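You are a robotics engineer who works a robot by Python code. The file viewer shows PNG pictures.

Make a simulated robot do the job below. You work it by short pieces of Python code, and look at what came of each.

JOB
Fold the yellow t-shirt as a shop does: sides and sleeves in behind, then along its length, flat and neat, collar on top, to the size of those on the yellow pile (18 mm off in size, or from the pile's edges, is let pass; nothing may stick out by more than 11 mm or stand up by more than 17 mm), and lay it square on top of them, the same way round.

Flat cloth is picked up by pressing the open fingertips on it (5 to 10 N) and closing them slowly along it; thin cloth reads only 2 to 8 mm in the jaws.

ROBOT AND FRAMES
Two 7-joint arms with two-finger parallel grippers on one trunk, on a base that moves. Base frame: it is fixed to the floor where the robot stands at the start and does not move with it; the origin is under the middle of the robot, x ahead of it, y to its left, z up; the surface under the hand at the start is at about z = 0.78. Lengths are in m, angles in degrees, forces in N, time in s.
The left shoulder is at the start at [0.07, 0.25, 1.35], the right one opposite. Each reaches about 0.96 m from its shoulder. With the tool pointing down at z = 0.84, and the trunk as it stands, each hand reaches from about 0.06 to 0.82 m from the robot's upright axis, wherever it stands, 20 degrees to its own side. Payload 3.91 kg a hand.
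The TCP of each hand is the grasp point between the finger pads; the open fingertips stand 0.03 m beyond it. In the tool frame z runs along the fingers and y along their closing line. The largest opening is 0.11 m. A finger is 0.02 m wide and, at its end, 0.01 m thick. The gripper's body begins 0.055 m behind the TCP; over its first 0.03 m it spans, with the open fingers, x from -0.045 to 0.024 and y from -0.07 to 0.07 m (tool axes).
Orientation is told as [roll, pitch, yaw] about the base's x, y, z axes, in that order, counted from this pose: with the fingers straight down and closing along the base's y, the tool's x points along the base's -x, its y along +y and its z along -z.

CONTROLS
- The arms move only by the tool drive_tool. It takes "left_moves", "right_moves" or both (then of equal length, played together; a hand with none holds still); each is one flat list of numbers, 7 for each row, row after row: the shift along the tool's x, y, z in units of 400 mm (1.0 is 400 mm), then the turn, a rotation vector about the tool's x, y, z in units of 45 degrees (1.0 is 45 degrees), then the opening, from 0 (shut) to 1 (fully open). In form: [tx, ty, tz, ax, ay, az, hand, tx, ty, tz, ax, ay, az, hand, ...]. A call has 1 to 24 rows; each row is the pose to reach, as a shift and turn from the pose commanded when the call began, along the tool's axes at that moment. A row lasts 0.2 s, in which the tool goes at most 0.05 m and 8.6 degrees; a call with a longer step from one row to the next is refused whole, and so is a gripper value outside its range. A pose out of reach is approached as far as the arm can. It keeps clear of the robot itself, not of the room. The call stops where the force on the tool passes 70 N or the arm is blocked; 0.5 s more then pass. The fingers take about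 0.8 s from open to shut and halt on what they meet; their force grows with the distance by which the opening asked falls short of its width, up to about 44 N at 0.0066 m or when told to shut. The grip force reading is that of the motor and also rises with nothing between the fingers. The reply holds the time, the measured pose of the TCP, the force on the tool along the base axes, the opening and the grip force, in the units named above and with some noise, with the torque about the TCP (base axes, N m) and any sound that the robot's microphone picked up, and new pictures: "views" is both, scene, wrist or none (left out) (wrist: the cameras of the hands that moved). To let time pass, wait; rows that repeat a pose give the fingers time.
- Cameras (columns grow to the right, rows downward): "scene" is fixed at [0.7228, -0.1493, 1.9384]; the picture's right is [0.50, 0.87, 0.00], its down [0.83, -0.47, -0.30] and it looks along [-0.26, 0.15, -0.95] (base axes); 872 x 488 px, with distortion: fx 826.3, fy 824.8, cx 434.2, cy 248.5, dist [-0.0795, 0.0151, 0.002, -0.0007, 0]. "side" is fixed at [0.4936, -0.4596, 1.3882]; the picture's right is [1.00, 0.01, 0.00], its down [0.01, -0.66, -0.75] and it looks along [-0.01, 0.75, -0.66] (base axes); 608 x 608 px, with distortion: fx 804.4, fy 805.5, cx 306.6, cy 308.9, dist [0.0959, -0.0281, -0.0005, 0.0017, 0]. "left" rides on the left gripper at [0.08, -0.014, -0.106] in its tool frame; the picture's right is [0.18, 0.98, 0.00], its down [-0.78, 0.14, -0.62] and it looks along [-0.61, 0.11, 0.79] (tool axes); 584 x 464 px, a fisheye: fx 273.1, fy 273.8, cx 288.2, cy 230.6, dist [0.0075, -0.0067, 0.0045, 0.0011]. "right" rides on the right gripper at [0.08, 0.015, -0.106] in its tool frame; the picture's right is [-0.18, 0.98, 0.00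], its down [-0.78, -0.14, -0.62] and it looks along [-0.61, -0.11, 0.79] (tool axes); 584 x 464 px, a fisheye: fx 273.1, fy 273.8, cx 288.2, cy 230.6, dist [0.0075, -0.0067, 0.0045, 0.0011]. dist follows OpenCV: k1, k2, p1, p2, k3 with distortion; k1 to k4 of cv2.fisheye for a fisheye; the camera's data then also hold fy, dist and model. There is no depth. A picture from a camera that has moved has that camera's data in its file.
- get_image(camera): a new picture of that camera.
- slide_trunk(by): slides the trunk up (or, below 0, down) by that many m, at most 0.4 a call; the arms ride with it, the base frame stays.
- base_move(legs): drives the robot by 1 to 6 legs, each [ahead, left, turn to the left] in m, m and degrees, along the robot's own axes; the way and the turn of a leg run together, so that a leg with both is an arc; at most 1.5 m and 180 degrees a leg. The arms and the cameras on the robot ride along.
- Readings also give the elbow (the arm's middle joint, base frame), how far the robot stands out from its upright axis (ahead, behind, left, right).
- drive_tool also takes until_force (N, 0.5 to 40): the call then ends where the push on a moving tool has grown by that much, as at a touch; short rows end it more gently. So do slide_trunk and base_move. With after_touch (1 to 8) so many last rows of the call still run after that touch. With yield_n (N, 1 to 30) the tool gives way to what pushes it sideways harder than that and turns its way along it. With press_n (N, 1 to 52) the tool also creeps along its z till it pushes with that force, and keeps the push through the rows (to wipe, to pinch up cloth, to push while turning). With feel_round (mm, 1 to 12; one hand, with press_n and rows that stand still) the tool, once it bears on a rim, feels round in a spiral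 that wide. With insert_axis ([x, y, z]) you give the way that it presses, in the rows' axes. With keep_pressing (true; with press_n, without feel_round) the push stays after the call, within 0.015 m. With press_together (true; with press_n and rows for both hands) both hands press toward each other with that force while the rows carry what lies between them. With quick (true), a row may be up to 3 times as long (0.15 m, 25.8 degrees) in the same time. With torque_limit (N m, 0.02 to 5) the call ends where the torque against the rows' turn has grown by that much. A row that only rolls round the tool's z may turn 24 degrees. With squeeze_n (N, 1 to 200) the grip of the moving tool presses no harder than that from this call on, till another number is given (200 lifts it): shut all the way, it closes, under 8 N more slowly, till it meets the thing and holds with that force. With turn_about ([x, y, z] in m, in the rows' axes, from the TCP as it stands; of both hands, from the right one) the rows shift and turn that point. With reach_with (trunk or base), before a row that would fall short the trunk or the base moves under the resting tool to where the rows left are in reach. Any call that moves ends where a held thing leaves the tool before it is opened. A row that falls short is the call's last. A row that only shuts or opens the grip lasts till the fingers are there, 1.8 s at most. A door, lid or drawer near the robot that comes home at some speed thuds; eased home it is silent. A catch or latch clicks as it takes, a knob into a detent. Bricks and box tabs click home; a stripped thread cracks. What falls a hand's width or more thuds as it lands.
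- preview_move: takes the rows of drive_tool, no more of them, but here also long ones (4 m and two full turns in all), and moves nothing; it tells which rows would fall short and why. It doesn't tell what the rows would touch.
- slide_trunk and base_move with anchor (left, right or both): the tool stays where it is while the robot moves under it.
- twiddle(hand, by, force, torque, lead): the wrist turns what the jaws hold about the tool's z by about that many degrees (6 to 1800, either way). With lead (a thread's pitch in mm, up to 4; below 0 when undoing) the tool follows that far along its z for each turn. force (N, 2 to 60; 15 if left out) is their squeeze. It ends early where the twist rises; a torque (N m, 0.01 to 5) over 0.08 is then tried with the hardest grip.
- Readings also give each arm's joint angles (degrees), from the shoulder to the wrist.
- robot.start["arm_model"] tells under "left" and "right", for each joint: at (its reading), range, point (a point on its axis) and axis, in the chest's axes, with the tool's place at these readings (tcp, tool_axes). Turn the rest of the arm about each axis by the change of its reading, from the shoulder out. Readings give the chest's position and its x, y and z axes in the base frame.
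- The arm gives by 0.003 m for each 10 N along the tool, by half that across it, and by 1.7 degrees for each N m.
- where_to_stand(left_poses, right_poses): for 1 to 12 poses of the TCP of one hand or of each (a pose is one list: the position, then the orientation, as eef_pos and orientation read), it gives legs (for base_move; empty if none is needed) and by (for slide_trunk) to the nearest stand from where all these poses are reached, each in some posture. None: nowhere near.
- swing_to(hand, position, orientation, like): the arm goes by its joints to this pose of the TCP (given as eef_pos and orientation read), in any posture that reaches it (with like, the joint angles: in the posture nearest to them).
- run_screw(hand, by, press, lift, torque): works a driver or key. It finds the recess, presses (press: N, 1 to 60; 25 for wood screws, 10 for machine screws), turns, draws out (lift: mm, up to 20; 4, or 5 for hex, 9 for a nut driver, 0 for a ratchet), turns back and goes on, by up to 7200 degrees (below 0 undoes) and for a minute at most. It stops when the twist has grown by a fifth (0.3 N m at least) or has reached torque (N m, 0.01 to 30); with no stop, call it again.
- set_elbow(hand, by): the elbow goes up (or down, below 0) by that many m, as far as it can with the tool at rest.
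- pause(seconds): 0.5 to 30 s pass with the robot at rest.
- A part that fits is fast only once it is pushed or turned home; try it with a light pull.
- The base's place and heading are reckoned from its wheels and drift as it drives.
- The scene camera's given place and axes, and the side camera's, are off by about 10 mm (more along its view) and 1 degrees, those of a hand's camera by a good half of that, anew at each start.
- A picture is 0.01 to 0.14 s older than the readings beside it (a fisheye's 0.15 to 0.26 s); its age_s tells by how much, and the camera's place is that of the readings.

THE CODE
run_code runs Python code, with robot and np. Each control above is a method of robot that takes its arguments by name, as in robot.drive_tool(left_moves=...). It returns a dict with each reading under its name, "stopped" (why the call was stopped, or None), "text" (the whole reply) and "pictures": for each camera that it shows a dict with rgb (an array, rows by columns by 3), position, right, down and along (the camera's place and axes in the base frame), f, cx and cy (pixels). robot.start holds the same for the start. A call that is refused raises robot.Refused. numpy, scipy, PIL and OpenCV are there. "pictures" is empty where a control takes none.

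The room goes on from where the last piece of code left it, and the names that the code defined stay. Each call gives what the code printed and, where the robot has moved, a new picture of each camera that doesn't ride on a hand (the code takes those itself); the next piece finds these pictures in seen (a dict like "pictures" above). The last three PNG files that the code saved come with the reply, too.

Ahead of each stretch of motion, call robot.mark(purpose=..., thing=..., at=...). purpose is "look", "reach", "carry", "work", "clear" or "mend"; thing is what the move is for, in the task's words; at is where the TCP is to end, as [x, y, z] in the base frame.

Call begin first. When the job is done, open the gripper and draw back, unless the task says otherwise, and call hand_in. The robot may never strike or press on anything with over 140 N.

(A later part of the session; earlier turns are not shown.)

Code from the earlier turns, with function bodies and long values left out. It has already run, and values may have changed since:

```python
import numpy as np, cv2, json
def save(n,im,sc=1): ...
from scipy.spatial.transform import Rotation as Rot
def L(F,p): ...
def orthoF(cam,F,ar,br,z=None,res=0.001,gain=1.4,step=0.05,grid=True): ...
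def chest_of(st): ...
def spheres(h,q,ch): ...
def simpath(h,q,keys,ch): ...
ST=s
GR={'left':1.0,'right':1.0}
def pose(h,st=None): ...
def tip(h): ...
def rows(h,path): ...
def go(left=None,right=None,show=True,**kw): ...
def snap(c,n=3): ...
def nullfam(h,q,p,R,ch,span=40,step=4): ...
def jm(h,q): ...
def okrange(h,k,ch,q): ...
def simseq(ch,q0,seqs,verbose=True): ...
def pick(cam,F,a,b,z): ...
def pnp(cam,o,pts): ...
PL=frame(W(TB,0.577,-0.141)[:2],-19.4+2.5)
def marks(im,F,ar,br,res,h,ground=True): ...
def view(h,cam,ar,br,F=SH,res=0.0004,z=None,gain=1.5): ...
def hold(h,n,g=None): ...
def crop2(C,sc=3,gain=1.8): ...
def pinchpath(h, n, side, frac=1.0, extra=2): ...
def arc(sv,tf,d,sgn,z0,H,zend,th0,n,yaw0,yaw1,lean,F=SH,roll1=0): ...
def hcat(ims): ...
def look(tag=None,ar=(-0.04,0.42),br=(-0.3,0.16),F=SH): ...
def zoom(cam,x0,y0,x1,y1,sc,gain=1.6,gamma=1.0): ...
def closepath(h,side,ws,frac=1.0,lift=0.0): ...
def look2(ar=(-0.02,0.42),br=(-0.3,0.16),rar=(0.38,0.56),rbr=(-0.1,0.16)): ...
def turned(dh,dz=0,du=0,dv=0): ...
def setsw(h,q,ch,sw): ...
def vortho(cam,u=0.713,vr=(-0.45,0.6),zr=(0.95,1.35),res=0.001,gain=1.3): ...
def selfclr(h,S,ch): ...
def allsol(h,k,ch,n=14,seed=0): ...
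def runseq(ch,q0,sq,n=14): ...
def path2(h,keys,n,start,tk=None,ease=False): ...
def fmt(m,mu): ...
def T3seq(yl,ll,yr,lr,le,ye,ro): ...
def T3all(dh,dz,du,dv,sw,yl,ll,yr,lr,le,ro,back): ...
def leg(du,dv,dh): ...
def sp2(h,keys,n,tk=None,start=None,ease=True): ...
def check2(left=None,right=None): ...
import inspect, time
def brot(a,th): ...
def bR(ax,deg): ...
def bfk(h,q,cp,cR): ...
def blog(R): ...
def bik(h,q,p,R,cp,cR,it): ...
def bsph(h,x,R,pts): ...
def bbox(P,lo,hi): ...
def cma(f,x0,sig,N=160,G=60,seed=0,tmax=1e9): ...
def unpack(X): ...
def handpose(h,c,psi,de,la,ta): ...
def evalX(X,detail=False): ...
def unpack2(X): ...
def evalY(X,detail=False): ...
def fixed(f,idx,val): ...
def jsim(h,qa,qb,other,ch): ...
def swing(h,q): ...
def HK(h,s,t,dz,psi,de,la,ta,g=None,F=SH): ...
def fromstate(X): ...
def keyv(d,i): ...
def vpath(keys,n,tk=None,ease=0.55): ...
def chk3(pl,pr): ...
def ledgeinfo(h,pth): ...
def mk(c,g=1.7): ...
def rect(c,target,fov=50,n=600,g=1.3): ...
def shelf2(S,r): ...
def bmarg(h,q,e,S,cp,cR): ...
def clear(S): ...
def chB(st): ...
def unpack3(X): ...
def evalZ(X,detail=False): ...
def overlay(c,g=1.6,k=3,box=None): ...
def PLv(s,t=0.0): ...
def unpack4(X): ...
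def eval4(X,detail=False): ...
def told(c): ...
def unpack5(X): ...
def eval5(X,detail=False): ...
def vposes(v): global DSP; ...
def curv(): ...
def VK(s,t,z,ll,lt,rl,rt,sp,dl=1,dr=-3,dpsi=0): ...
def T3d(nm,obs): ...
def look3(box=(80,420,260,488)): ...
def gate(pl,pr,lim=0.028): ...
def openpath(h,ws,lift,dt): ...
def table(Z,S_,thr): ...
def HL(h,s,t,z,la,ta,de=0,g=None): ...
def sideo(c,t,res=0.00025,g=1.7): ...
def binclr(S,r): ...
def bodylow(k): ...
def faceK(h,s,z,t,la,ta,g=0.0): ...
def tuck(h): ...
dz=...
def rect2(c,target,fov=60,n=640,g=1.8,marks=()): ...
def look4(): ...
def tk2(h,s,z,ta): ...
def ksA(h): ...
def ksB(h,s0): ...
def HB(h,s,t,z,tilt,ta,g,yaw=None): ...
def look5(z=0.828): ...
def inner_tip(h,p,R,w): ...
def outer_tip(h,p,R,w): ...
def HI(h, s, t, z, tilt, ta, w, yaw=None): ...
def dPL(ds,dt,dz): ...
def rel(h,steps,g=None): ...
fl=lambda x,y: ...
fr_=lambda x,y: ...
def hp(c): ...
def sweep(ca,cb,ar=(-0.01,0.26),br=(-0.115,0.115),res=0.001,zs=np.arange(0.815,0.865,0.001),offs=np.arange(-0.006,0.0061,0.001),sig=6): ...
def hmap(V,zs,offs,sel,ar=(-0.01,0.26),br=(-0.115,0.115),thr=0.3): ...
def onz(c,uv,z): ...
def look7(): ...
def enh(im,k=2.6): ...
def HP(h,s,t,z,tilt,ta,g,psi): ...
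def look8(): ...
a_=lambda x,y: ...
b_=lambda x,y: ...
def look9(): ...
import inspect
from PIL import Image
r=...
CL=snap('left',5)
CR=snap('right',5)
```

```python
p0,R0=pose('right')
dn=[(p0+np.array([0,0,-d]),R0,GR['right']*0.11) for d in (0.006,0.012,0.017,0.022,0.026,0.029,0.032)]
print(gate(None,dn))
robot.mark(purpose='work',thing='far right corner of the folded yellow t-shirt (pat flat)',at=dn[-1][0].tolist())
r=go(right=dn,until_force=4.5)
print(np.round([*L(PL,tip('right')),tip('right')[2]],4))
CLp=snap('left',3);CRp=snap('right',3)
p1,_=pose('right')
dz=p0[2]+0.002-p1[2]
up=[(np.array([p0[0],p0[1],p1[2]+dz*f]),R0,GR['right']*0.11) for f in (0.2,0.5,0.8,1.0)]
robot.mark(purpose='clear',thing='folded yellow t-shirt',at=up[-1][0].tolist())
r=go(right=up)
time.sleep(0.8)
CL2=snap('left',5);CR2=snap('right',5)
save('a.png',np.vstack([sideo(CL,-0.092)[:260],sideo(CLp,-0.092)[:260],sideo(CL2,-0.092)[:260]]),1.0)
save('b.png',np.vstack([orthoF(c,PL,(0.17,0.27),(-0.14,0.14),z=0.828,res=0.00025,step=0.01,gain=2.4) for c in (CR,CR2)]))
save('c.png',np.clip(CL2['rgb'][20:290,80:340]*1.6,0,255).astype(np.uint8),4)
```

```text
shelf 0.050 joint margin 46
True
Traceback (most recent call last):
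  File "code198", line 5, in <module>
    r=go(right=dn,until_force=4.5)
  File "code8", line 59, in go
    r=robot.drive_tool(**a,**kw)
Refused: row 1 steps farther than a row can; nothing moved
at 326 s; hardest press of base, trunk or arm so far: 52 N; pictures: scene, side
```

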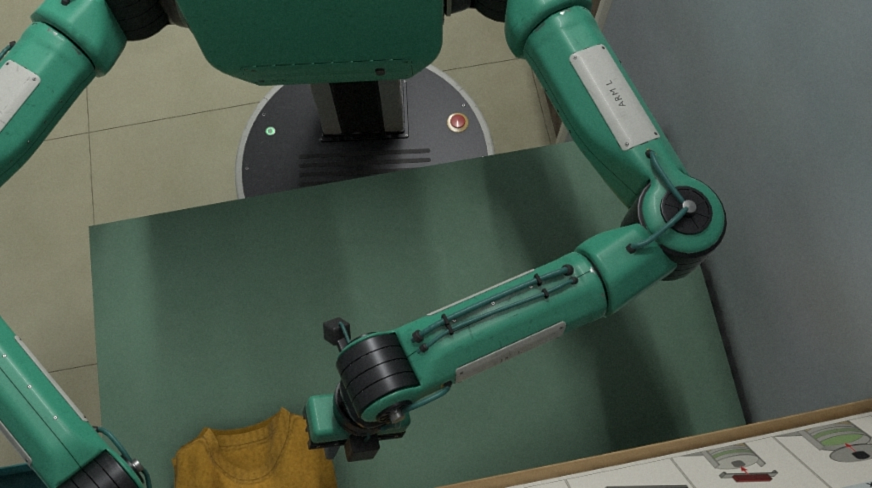

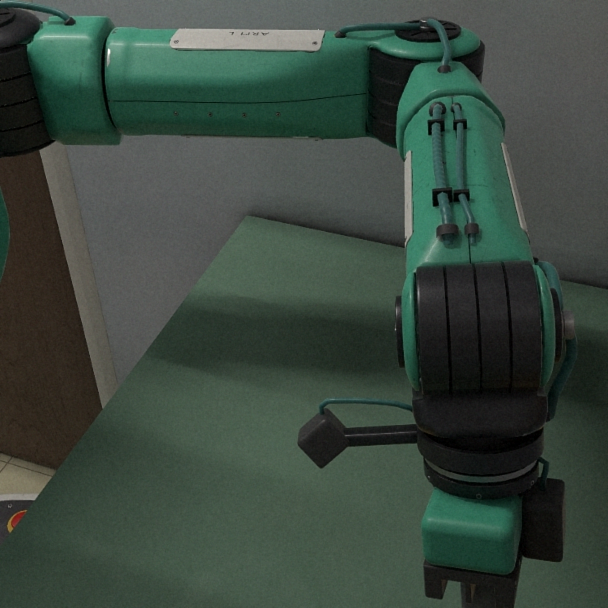

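```python
R0=np.diag([-1.,1.,-1.])
for h,k in (('right',HB('right',0.228,-0.087,0.866,10,46,0.006)),('left',HB('left',0.075,0.122,0.885,20,12,0.015))):
    pa,Ra=pose(h)
    print(h,np.round(pa-k[0],4),np.round(np.degrees(Rot.from_matrix(Ra.T@k[1]).as_rotvec()),2),np.round([*L(PL,tip(h)),tip(h)[2]],4))
pa,Ra=pose('right')
dn=[(pa+np.array([0,0,-d]),Ra,GR['right']*0.11) for d in (0.006,0.012,0.017,0.022,0.026,0.029,0.032)]
print(np.round(np.array(rows('right',dn)).reshape(-1,7),4));print(gate(None,dn))
```

```text
right [ 0.0008 -0.0011 -0.0005] [ 0.37  0.19 -0.1 ] [ 0.229  -0.088   0.8654]
left [-0.0001  0.0004 -0.0003] [-0.1   0.09 -0.03] [0.0748 0.1223 0.8848]
[[-0.0108  0.0018  0.0103  0.      0.      0.      0.0545]
 [-0.0215  0.0035  0.0206  0.      0.      0.      0.0545]
 [-0.0305  0.005   0.0292  0.      0.      0.      0.0545]
 [-0.0394  0.0065  0.0378  0.      0.      0.      0.0545]
 [-0.0466  0.0076  0.0447  0.      0.      0.      0.0545]
 [-0.052   0.0085  0.0498  0.      0.      0.      0.0545]
 [-0.0574  0.0094  0.055   0.      0.      0.      0.0545]]
shelf 0.050 joint margin 46
True
at 326 s; hardest press of base, trunk or arm so far: 52 N; pictures: none, as the robot has not moved
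```

```python
robot.mark(purpose='work',thing='far right corner of the folded yellow t-shirt (pat flat)',at=dn[-1][0].tolist())
r=go(right=dn,until_force=4.5)
print(np.round([*L(PL,tip('right')),tip('right')[2]],4))
CLp=snap('left',3);CRp=snap('right',3)
pb,_=pose('right')
dz_=pa[2]+0.002-pb[2]
up_=[(np.array([pb[0],pb[1],pb[2]+dz_*f]),Ra,GR['right']*0.11) for f in (0.2,0.5,0.8,1.0)]
robot.mark(purpose='clear',thing='folded yellow t-shirt',at=up_[-1][0].tolist())
r=go(right=up_)
time.sleep(0.8)
CL2=snap('left',5);CR2=snap('right',5)
save('a.png',np.vstack([sideo(CL,-0.092)[:260],sideo(CLp,-0.092)[:260],sideo(CL2,-0.092)[:260]]),1.0)
save('b.png',np.vstack([orthoF(c_,PL,(0.17,0.27),(-0.14,0.14),z=0.828,res=0.00025,step=0.01,gain=2.4) for c_ in (CR,CR2)]))
save('c.png',np.clip(CL2['rgb'][20:290,80:340]*1.6,0,255).astype(np.uint8),4)
```

```text
t 327.8 stopped None chest [0.0168, 0.0722, 1.0402]
  left tip SH [ 0.3321 -0.2104] dz 0.1089 [-20.1, -12.1, -16.9] F [0.1, 0.1, -0.1] w 0.0152 0.2 q [91.8, 25.2, -85.2, 93.1, 84.1, -73.3, 77.7] clr [0.068 0.061 0.163]
  right tip SH [ 0.4776 -0.4265] dz 0.0582 [-9.7, 45.8, 163.0] F [-0.8, -1.0, -0.4] w 0.0064 0.4 q [91.8, 35.0, -101.0, 76.1, -106.4, 36.8, 37.0] clr [0.658 0.072 0.049]
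  mutual 0.154
   ["right joints allow a turn about the tool's z of: [140.0, -210.0]", 'hardest press of base, trunk or arm so far: 52 N', 'stops so far: 2']
[ 0.2289 -0.0877  0.834 ]
t 329.1 stopped None chest [0.0169, 0.0721, 1.0398]
  left tip SH [ 0.3322 -0.2105] dz 0.1089 [-20.1, -12.1, -16.9] F [0.0, 0.0, -0.3] w 0.0152 0.1 q [91.9, 25.2, -85.2, 93.1, 84.1, -73.3, 77.7] clr [0.068 0.061 0.163]
  right tip SH [ 0.4775 -0.4264] dz 0.0906 [-9.7, 45.8, 163.0] F [-0.3, -1.0, -1.5] w 0.0064 0.0 q [95.0, 35.2, -101.2, 76.6, -103.3, 38.8, 35.8] clr [0.658 0.043 0.07 ]
  mutual 0.142
   ["right joints allow a turn about the tool's z of: [140.0, -210.0]", 'hardest press of base, trunk or arm so far: 52 N', 'stops so far: 2']
at 329 s; hardest press of base, trunk or arm so far: 52 N; pictures: scene, side, a.png, b.png, c.png
```

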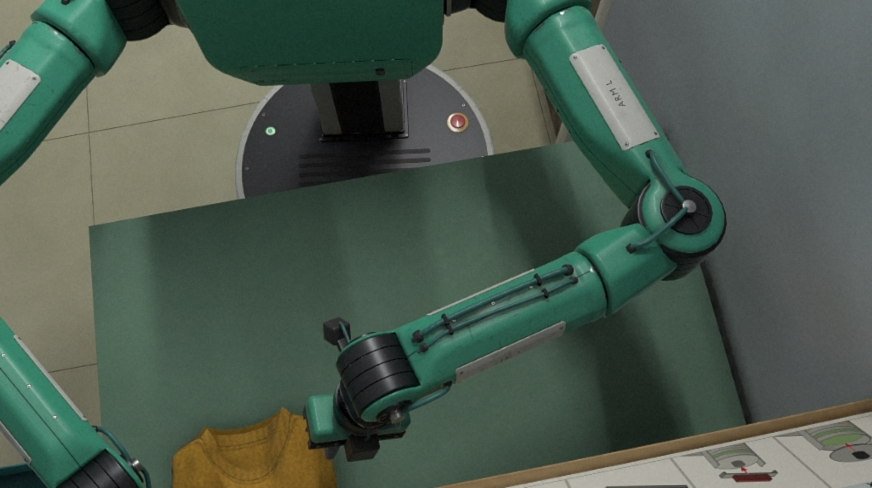

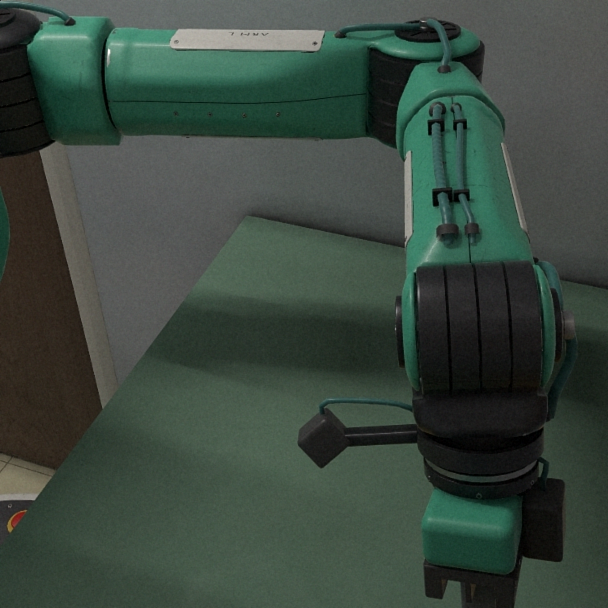

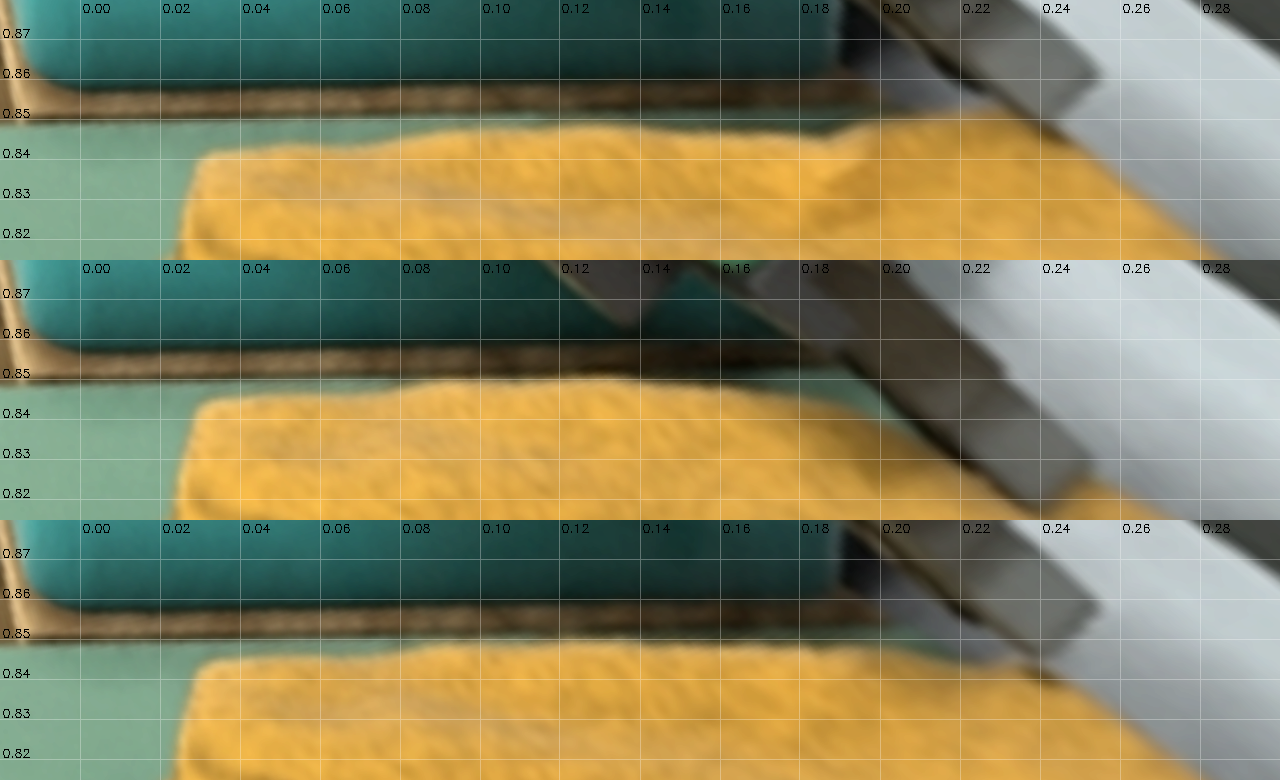

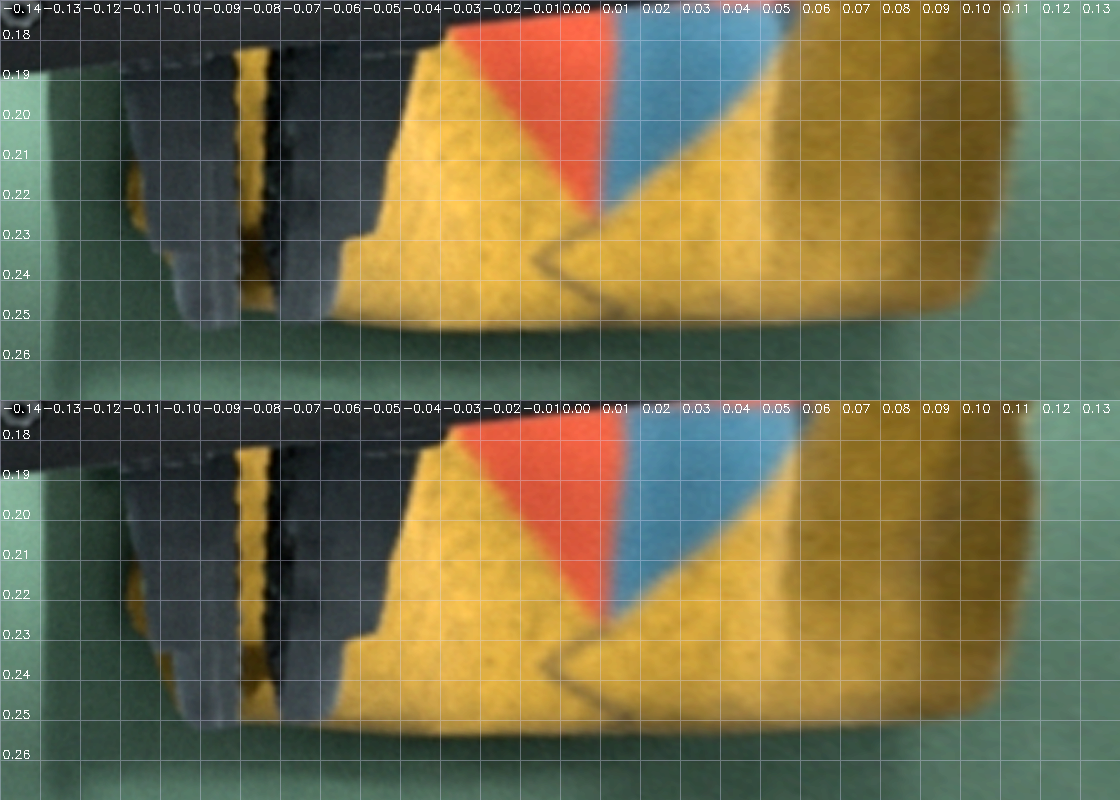

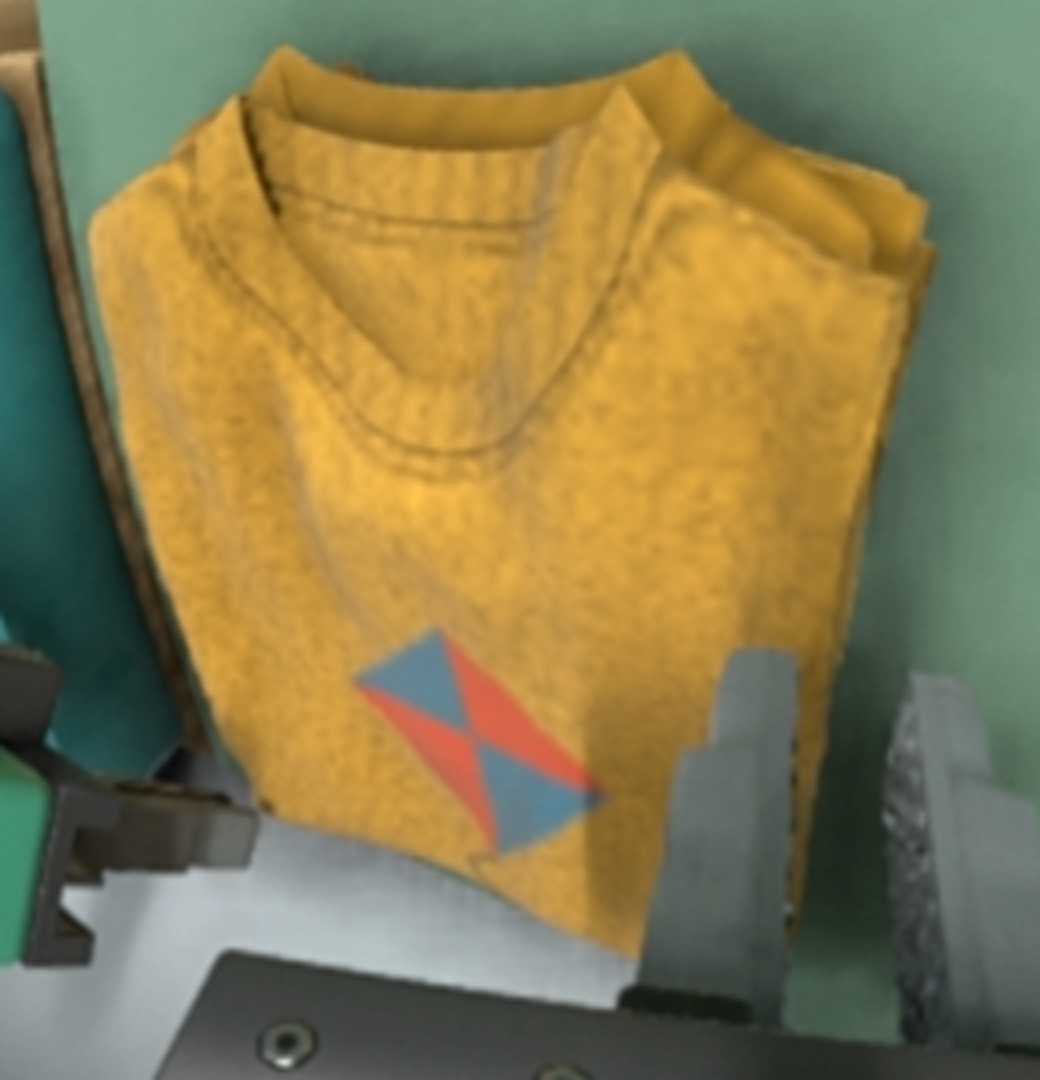

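```python
f_=lambda c_,g_=1.7:np.clip(c_['rgb'][15:115,95:325]*g_,0,255).astype(np.uint8)
save('a.png',np.vstack([f_(CL),f_(CLp),f_(CL2)]),5)
CS=snap('scene',6)
save('b.png',orthoF(told(CS),PL,(-0.04,0.12),(-0.14,0.14),z=0.828,res=0.00025,step=0.01,gain=1.9))
save('c.png',np.hstack([orthoF(c_,PL,(-0.04,0.28),(-0.14,0.14),z=0.834,res=0.0004,step=0.02,gain=1.7) for c_ in (CL,CL2)]))
print(CL['position'],CL2['position'],CR['position'],CR2['position'],CR['along'],CR2['along'])
```

```text
[ 0.50003541 -0.16962574  1.00205361] [ 0.50023621 -0.16962584  1.00195421] [ 0.63048741 -0.4978751   1.00539359] [ 0.63038448 -0.49777423  1.00629479] [ 0.17654785  0.19757337 -0.9642591 ] [ 0.17625651  0.19773227 -0.96427983]
at 329 s; hardest press of base, trunk or arm so far: 52 N; pictures: a.png, b.png, c.png
```

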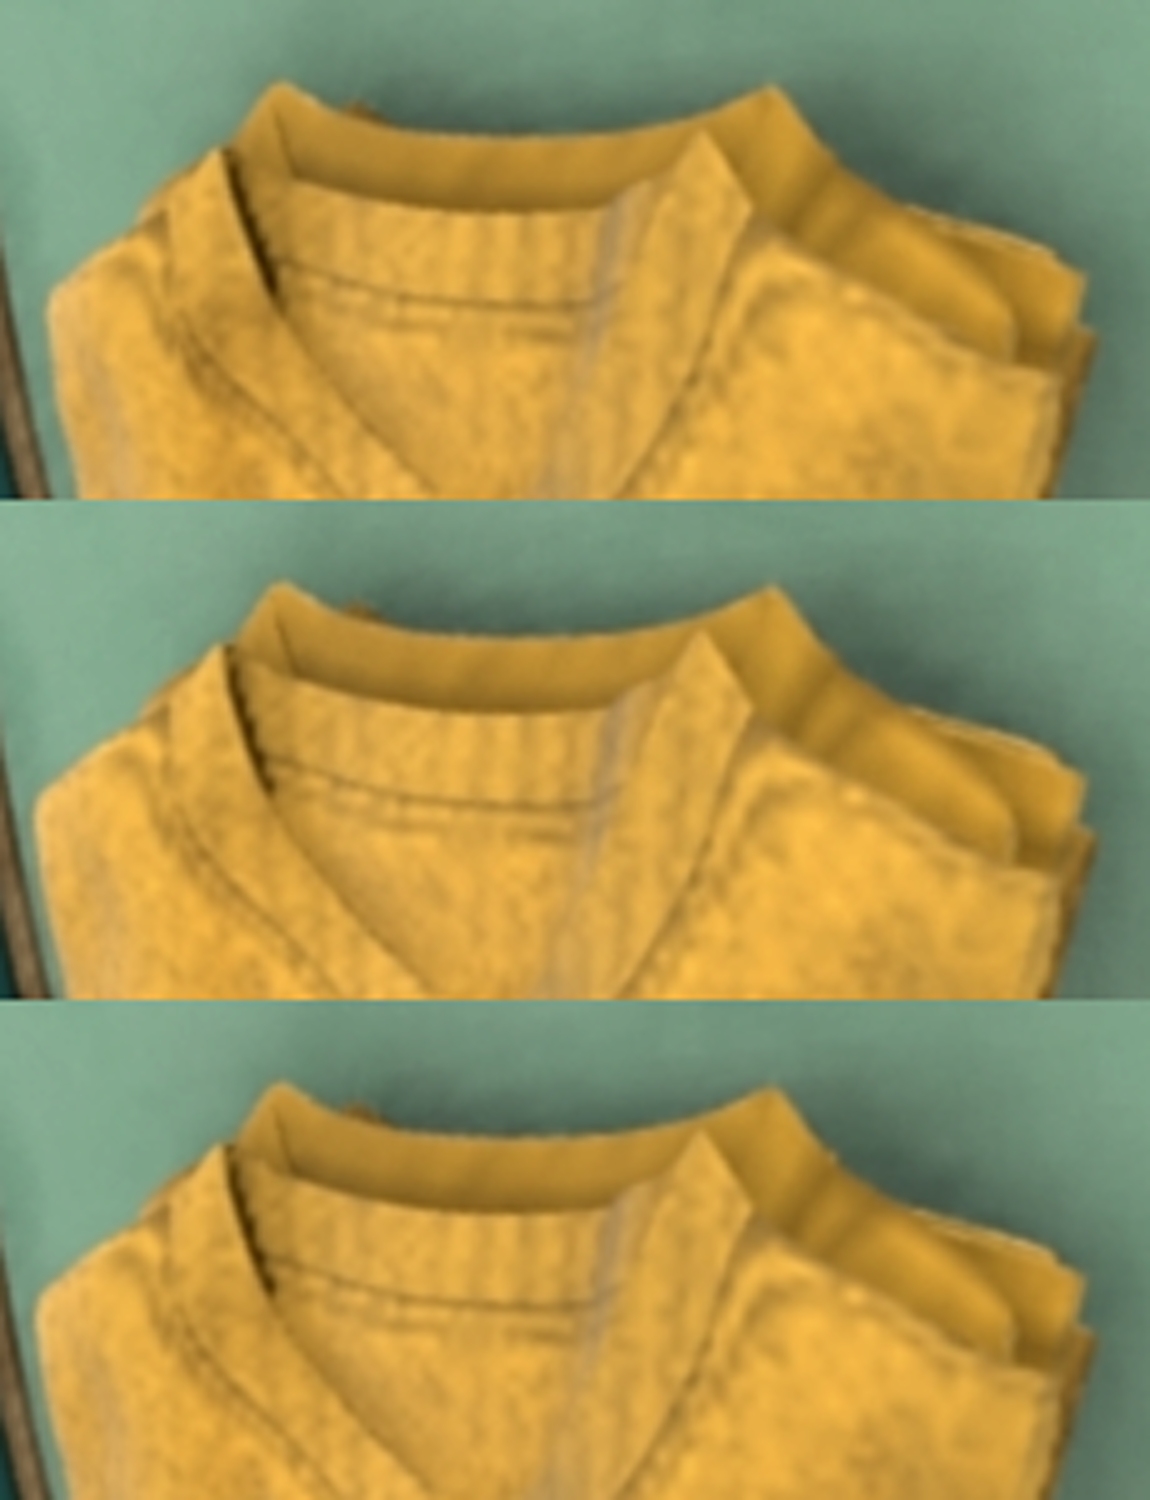

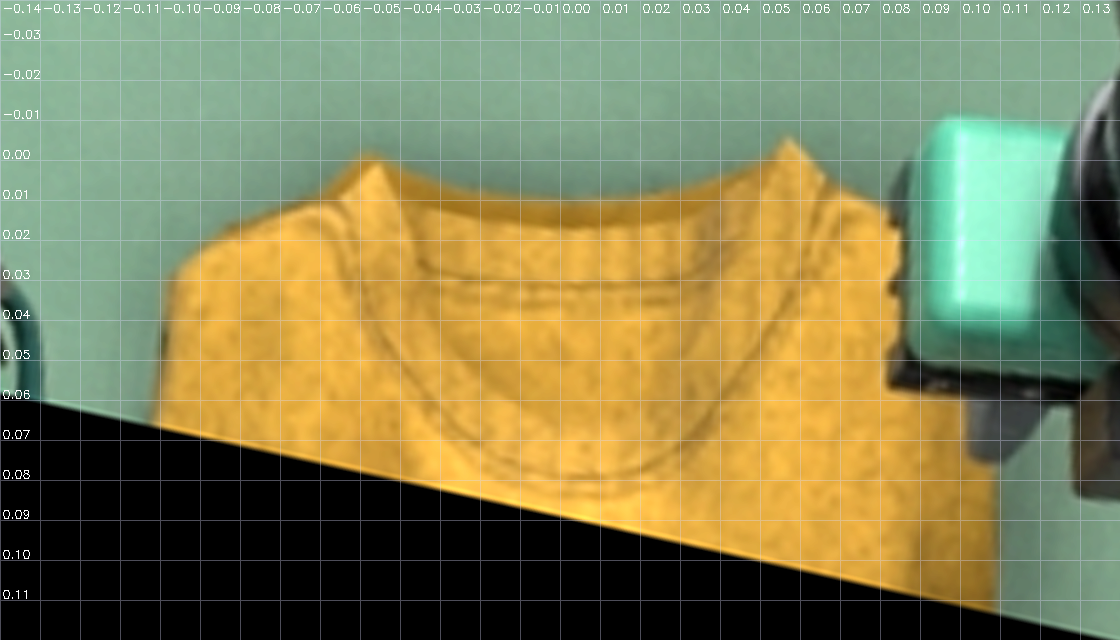

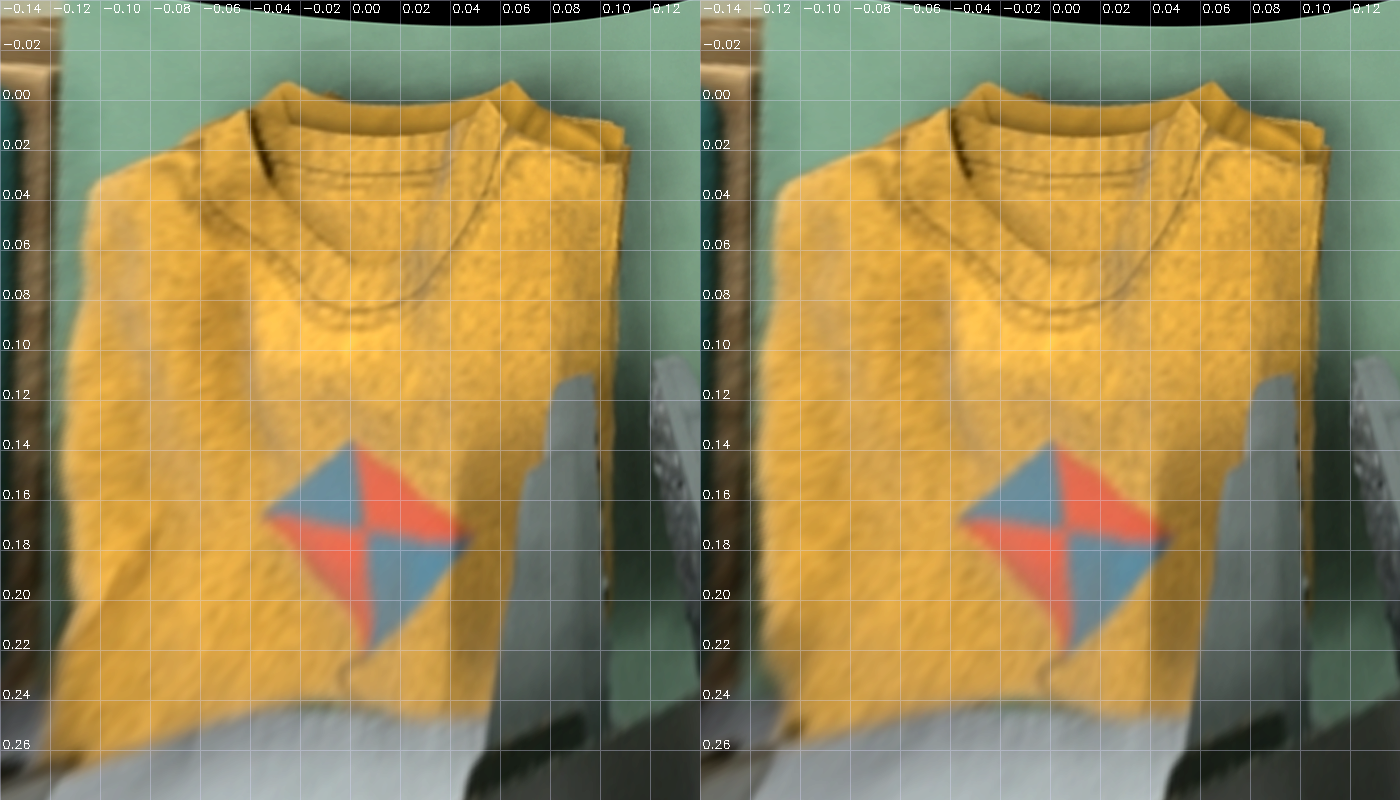

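```python
kr_=[HB('right',0.16,-0.095,0.884,11,40,0.02),HB('right',0.08,-0.105,0.90,12,30,0.05),HB('right',-0.01,-0.125,0.925,12,22,0.09),HB('right',-0.09,-0.15,0.945,12,16,0.11)]
kl_=[HB('left',0.045,0.122,0.905,18,12,0.03),HB('left',0.0,0.118,0.925,16,12,0.06),HB('left',-0.045,0.114,0.94,14,11,0.09),HB('left',-0.09,0.11,0.95,12,10,0.11)]
prr=sp2('right',kr_,12);pll=sp2('left',kl_,12)
chk3(pll,prr);print(gate(pll,prr))
print(robot.preview_move(left_moves=rows('left',pll),right_moves=rows('right',prr))['text'])
for k_ in prr: 
    q_=k_[0]+0.03*k_[1][:,2];print(np.round([*L(PL,q_),q_[2],k_[2]],3))
```

```text
left step 0.022 0.9 err 0.000 wall/ledge/table [0.07  0.06  0.165] q [101.  19. -83. 110.  91. -87. 102.]
right step 0.039 4.2 err 0.000 wall/ledge/table [0.658 0.028 0.069] q [113.  67. -99. 114. -77.  77.  35.]
mutual 0.135
   left jm 28 el 92 self 0.088 dq 3
   right jm 30 el 77 self 0.117 dq 4
   side cam 0.241
shelf 0.028 joint margin 28
True
every row is in reach
[ 0.216 -0.089  0.87   0.009]
[ 0.198 -0.091  0.875  0.012]
[ 0.175 -0.093  0.88   0.017]
[ 0.147 -0.096  0.887  0.025]
[ 0.115 -0.1    0.893  0.037]
[ 0.08  -0.105  0.9    0.05 ]
[ 0.042 -0.112  0.91   0.067]
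[ 0.005 -0.121  0.921  0.083]
[-0.027 -0.13   0.93   0.094]
[-0.054 -0.138  0.936  0.101]
[-0.075 -0.145  0.942  0.106]
[-0.09  -0.15   0.945  0.11 ]
at 329 s; hardest press of base, trunk or arm so far: 52 N; pictures: scene, side
```

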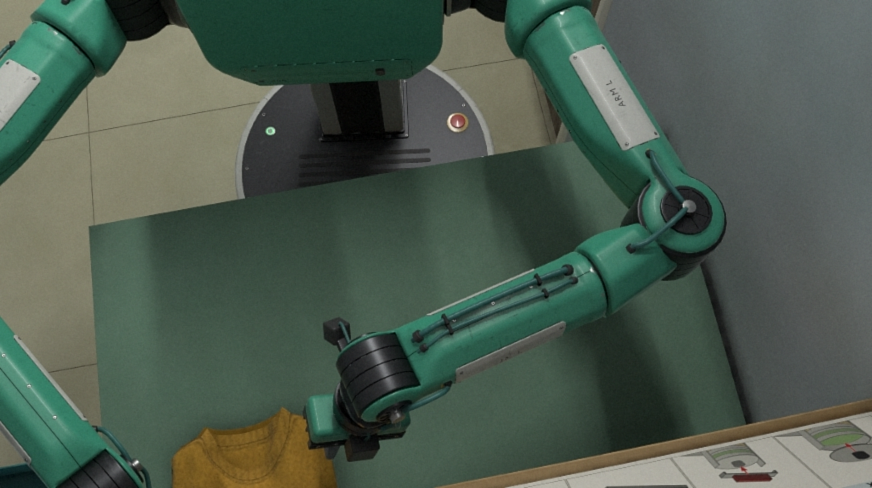

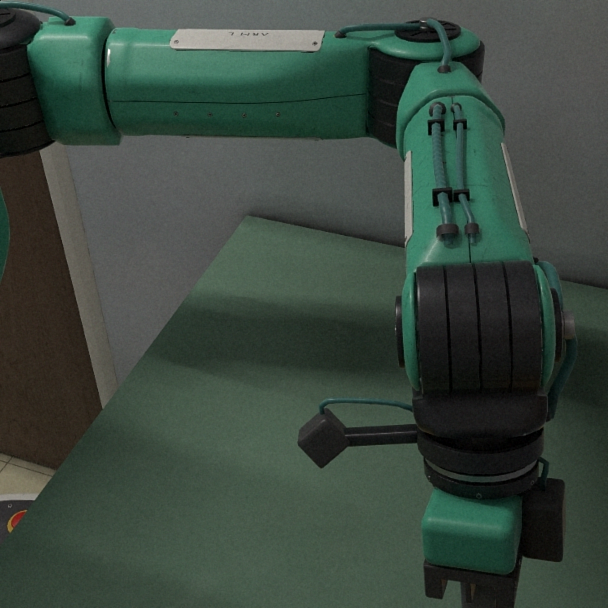

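```python
def prof(pr):
    ch=chest_of(ST);Q=simpath('right',ST['right_joint angles'],[k_[:2] for k_ in pr],ch)[0]
    return np.round([clear(spheres('right',q,ch))[1] for q in Q],3),np.round(min(clear(spheres('right',q,ch))[2] for q in Q),3),np.round(Q[-1]),min(jm('right',q) for q in Q)
print(prof(prr))
V={}
V['A']=[HB('right',0.16,-0.092,0.878,11,43,0.02),HB('right',0.08,-0.10,0.888,12,35,0.05),HB('right',-0.01,-0.115,0.905,12,26,0.09),HB('right',-0.09,-0.13,0.925,12,18,0.11)]
V['B']=[HB('right',0.16,-0.092,0.878,11,42,0.02),HB('right',0.08,-0.10,0.888,12,33,0.05),HB('right',-0.01,-0.11,0.90,12,22,0.09),HB('right',-0.09,-0.12,0.915,12,12,0.11)]
V['C']=[HB('right',0.16,-0.090,0.878,11,44,0.02),HB('right',0.08,-0.095,0.888,12,37,0.05),HB('right',-0.01,-0.105,0.905,12,29,0.09),HB('right',-0.08,-0.115,0.92,12,22,0.11)]
for n_,k_ in V.items(): print(n_,prof(sp2('right',k_,12)))
```

```text
(array([0.044, 0.045, 0.039, 0.032, 0.028, 0.035, 0.053, 0.077, 0.099, 0.104, 0.111, 0.117]), np.float64(0.069), array([113.,  67., -99., 114., -77.,  77.,  35.]), np.float64(30.22337674518036))
A (array([0.047, 0.049, 0.045, 0.04 , 0.043, 0.054, 0.072, 0.093, 0.114, 0.128, 0.133, 0.137]), np.float64(0.068), array([ 111.,   66., -101.,  117.,  -81.,   72.,   38.]), np.float64(26.720375459288064))
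B (array([0.047, 0.049, 0.044, 0.04 , 0.04 , 0.05 , 0.066, 0.086, 0.104, 0.121, 0.134, 0.14 ]), np.float64(0.068), array([ 110.,   63., -101.,  114.,  -77.,   76.,   39.]), np.float64(29.5285086310312))
C (array([0.048, 0.049, 0.045, 0.041, 0.045, 0.058, 0.078, 0.102, 0.121, 0.135, 0.14 , 0.143]), np.float64(0.068), array([ 110.,   65., -101.,  119.,  -85.,   68.,   41.]), np.float64(24.701803865908133))
at 329 s; hardest press of base, trunk or arm so far: 52 N; pictures: none, as the robot has not moved
```

```python
kl_=[HB('left',0.045,0.122,0.90,18,12,0.03),HB('left',0.0,0.118,0.912,16,12,0.06),HB('left',-0.045,0.114,0.92,14,11,0.09),HB('left',-0.09,0.11,0.925,12,10,0.11)]
prr=sp2('right',V['B'],13);pll=sp2('left',kl_,13)
chk3(pll,prr)
if gate(pll,prr,0.035):
    robot.mark(purpose='clear',thing='folded yellow t-shirt on the pile',at=prr[-1][0].tolist())
    r=go(left=pll,right=prr)
    time.sleep(1.0)
    CE={c_:snap(c_,6) for c_ in ('left','right','scene')}
    save('a.png',np.clip(np.hstack([CE['left']['rgb'],CE['right']['rgb']])*1.6,0,255).astype(np.uint8),1.6)
    save('b.png',orthoF(told(CE['scene']),PL,(-0.04,0.14),(-0.14,0.14),z=0.828,res=0.00025,step=0.01,gain=1.9))
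    save('c.png',np.hstack([orthoF(CE[h_],PL,(-0.04,0.30),(-0.15,0.15),z=0.836,res=0.0004,step=0.02,gain=1.8) for h_ in ('left','right')]))
```

```text
left step 0.019 0.9 err 0.000 wall/ledge/table [0.07  0.06  0.164] q [ 99.  20. -85. 111.  89. -85. 102.]
right step 0.034 4.2 err 0.000 wall/ledge/table [0.658 0.039 0.068] q [ 110.   63. -101.  114.  -77.   76.   39.]
mutual 0.128
   left jm 29 el 92 self 0.088 dq 2
   right jm 29 el 77 self 0.117 dq 4
   side cam 0.260
shelf 0.039 joint margin 30
t 332.1 stopped None chest [0.0156, 0.072, 1.0398]
  left tip SH [ 0.1662 -0.2162] dz 0.1491 [-12.3, -10.3, -16.9] F [0.3, -0.2, -0.1] w 0.11 0.2 q [99.4, 19.8, -84.5, 112.0, 88.4, -85.0, 103.0] clr [0.104 0.154 0.212]
  right tip SH [ 0.1566 -0.4465] dz 0.1389 [-12.2, 12.4, 163.0] F [-0.1, -0.3, -0.2] w 0.11 0.1 q [110.1, 63.4, -100.5, 115.5, -77.6, 75.6, 39.2] clr [0.659 0.142 0.13 ]
  mutual 0.131
   ["left joints allow a turn about the tool's z of: [270.0, -70.0]", "right joints allow a turn about the tool's z of: [130.0, -210.0]", 'hardest press of base, trunk or arm so far: 52 N', 'stops so far: 2']
at 332 s; hardest press of base, trunk or arm so far: 52 N; pictures: scene, side, a.png, b.png, c.png
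```

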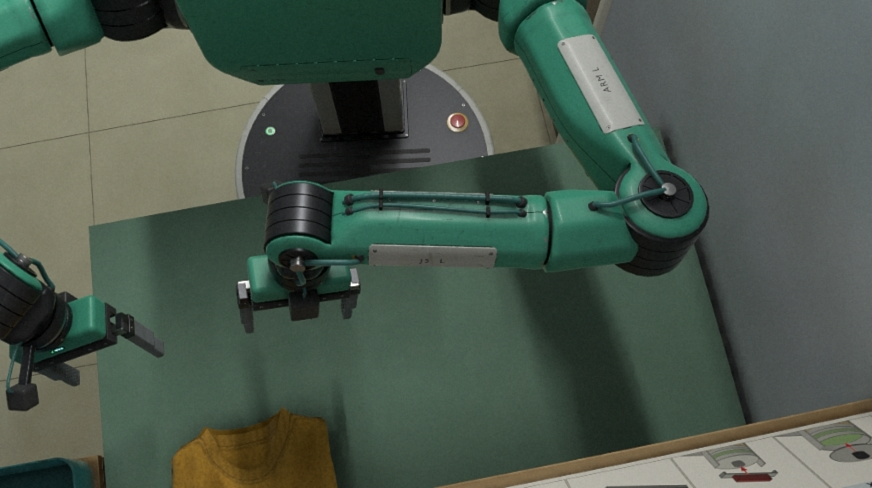

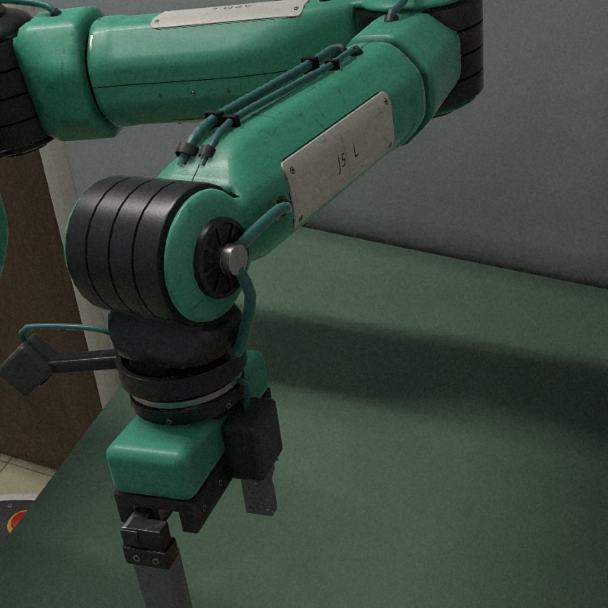

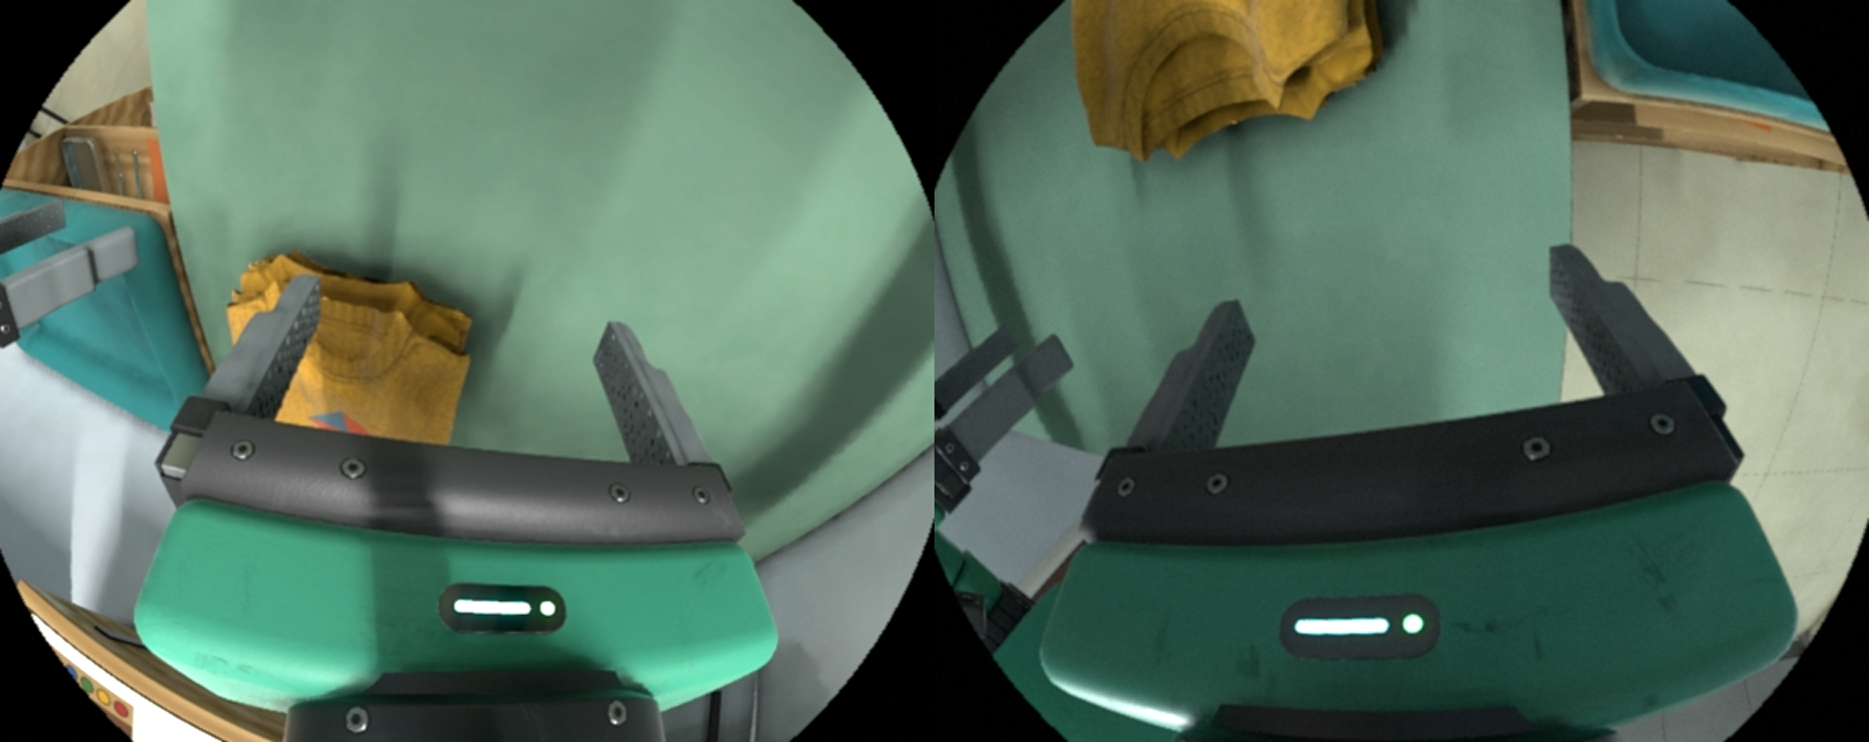

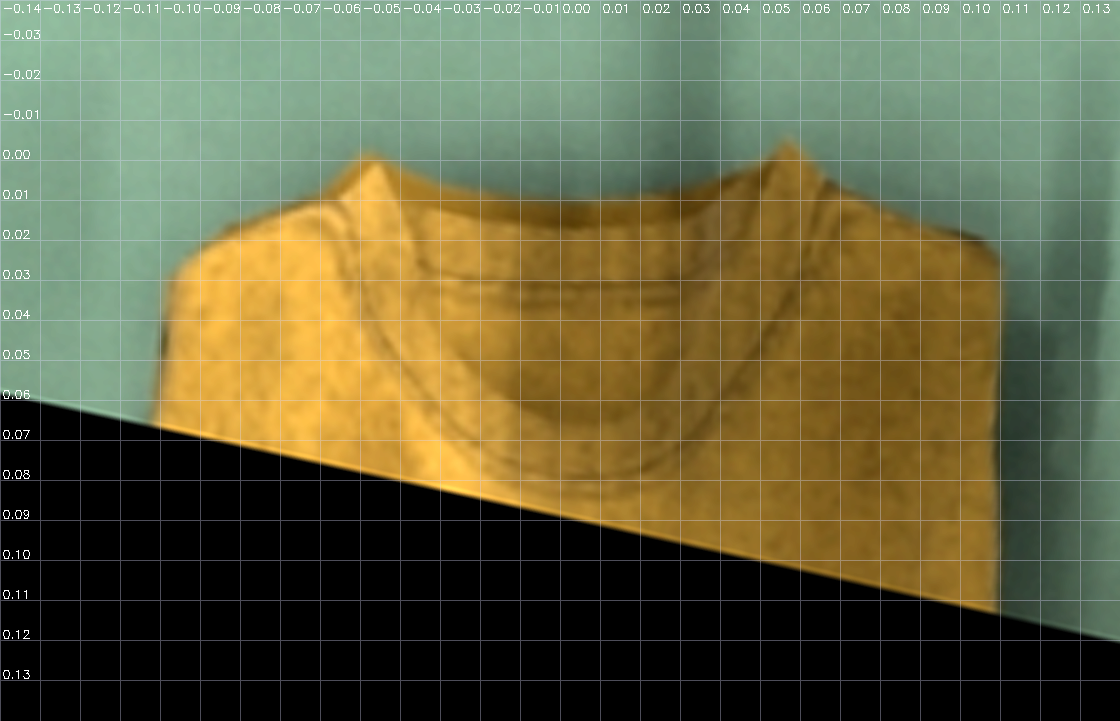

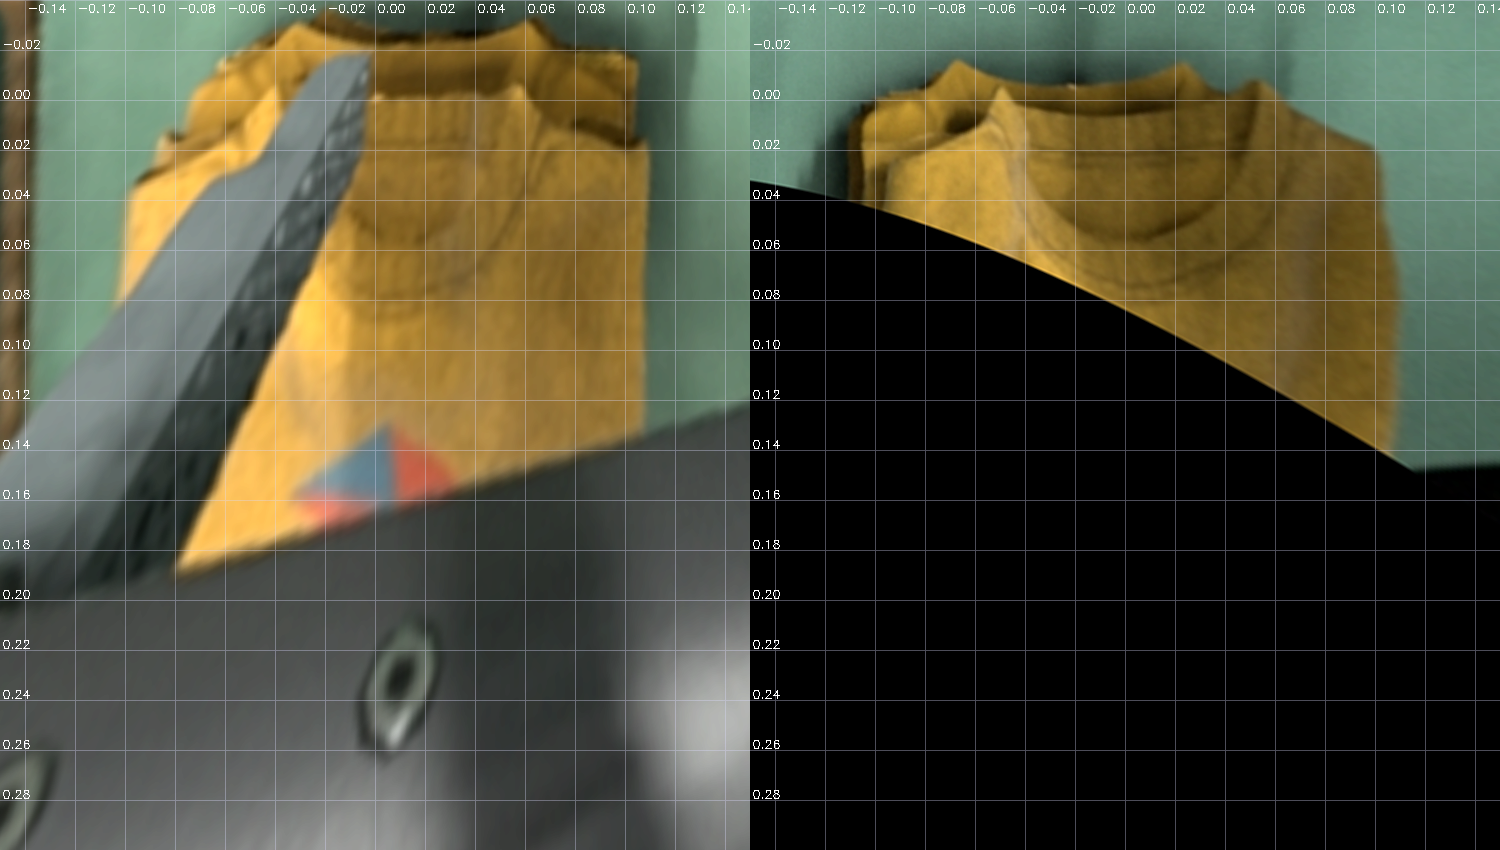

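Request:
hand_in()

```text
Handed in.
```

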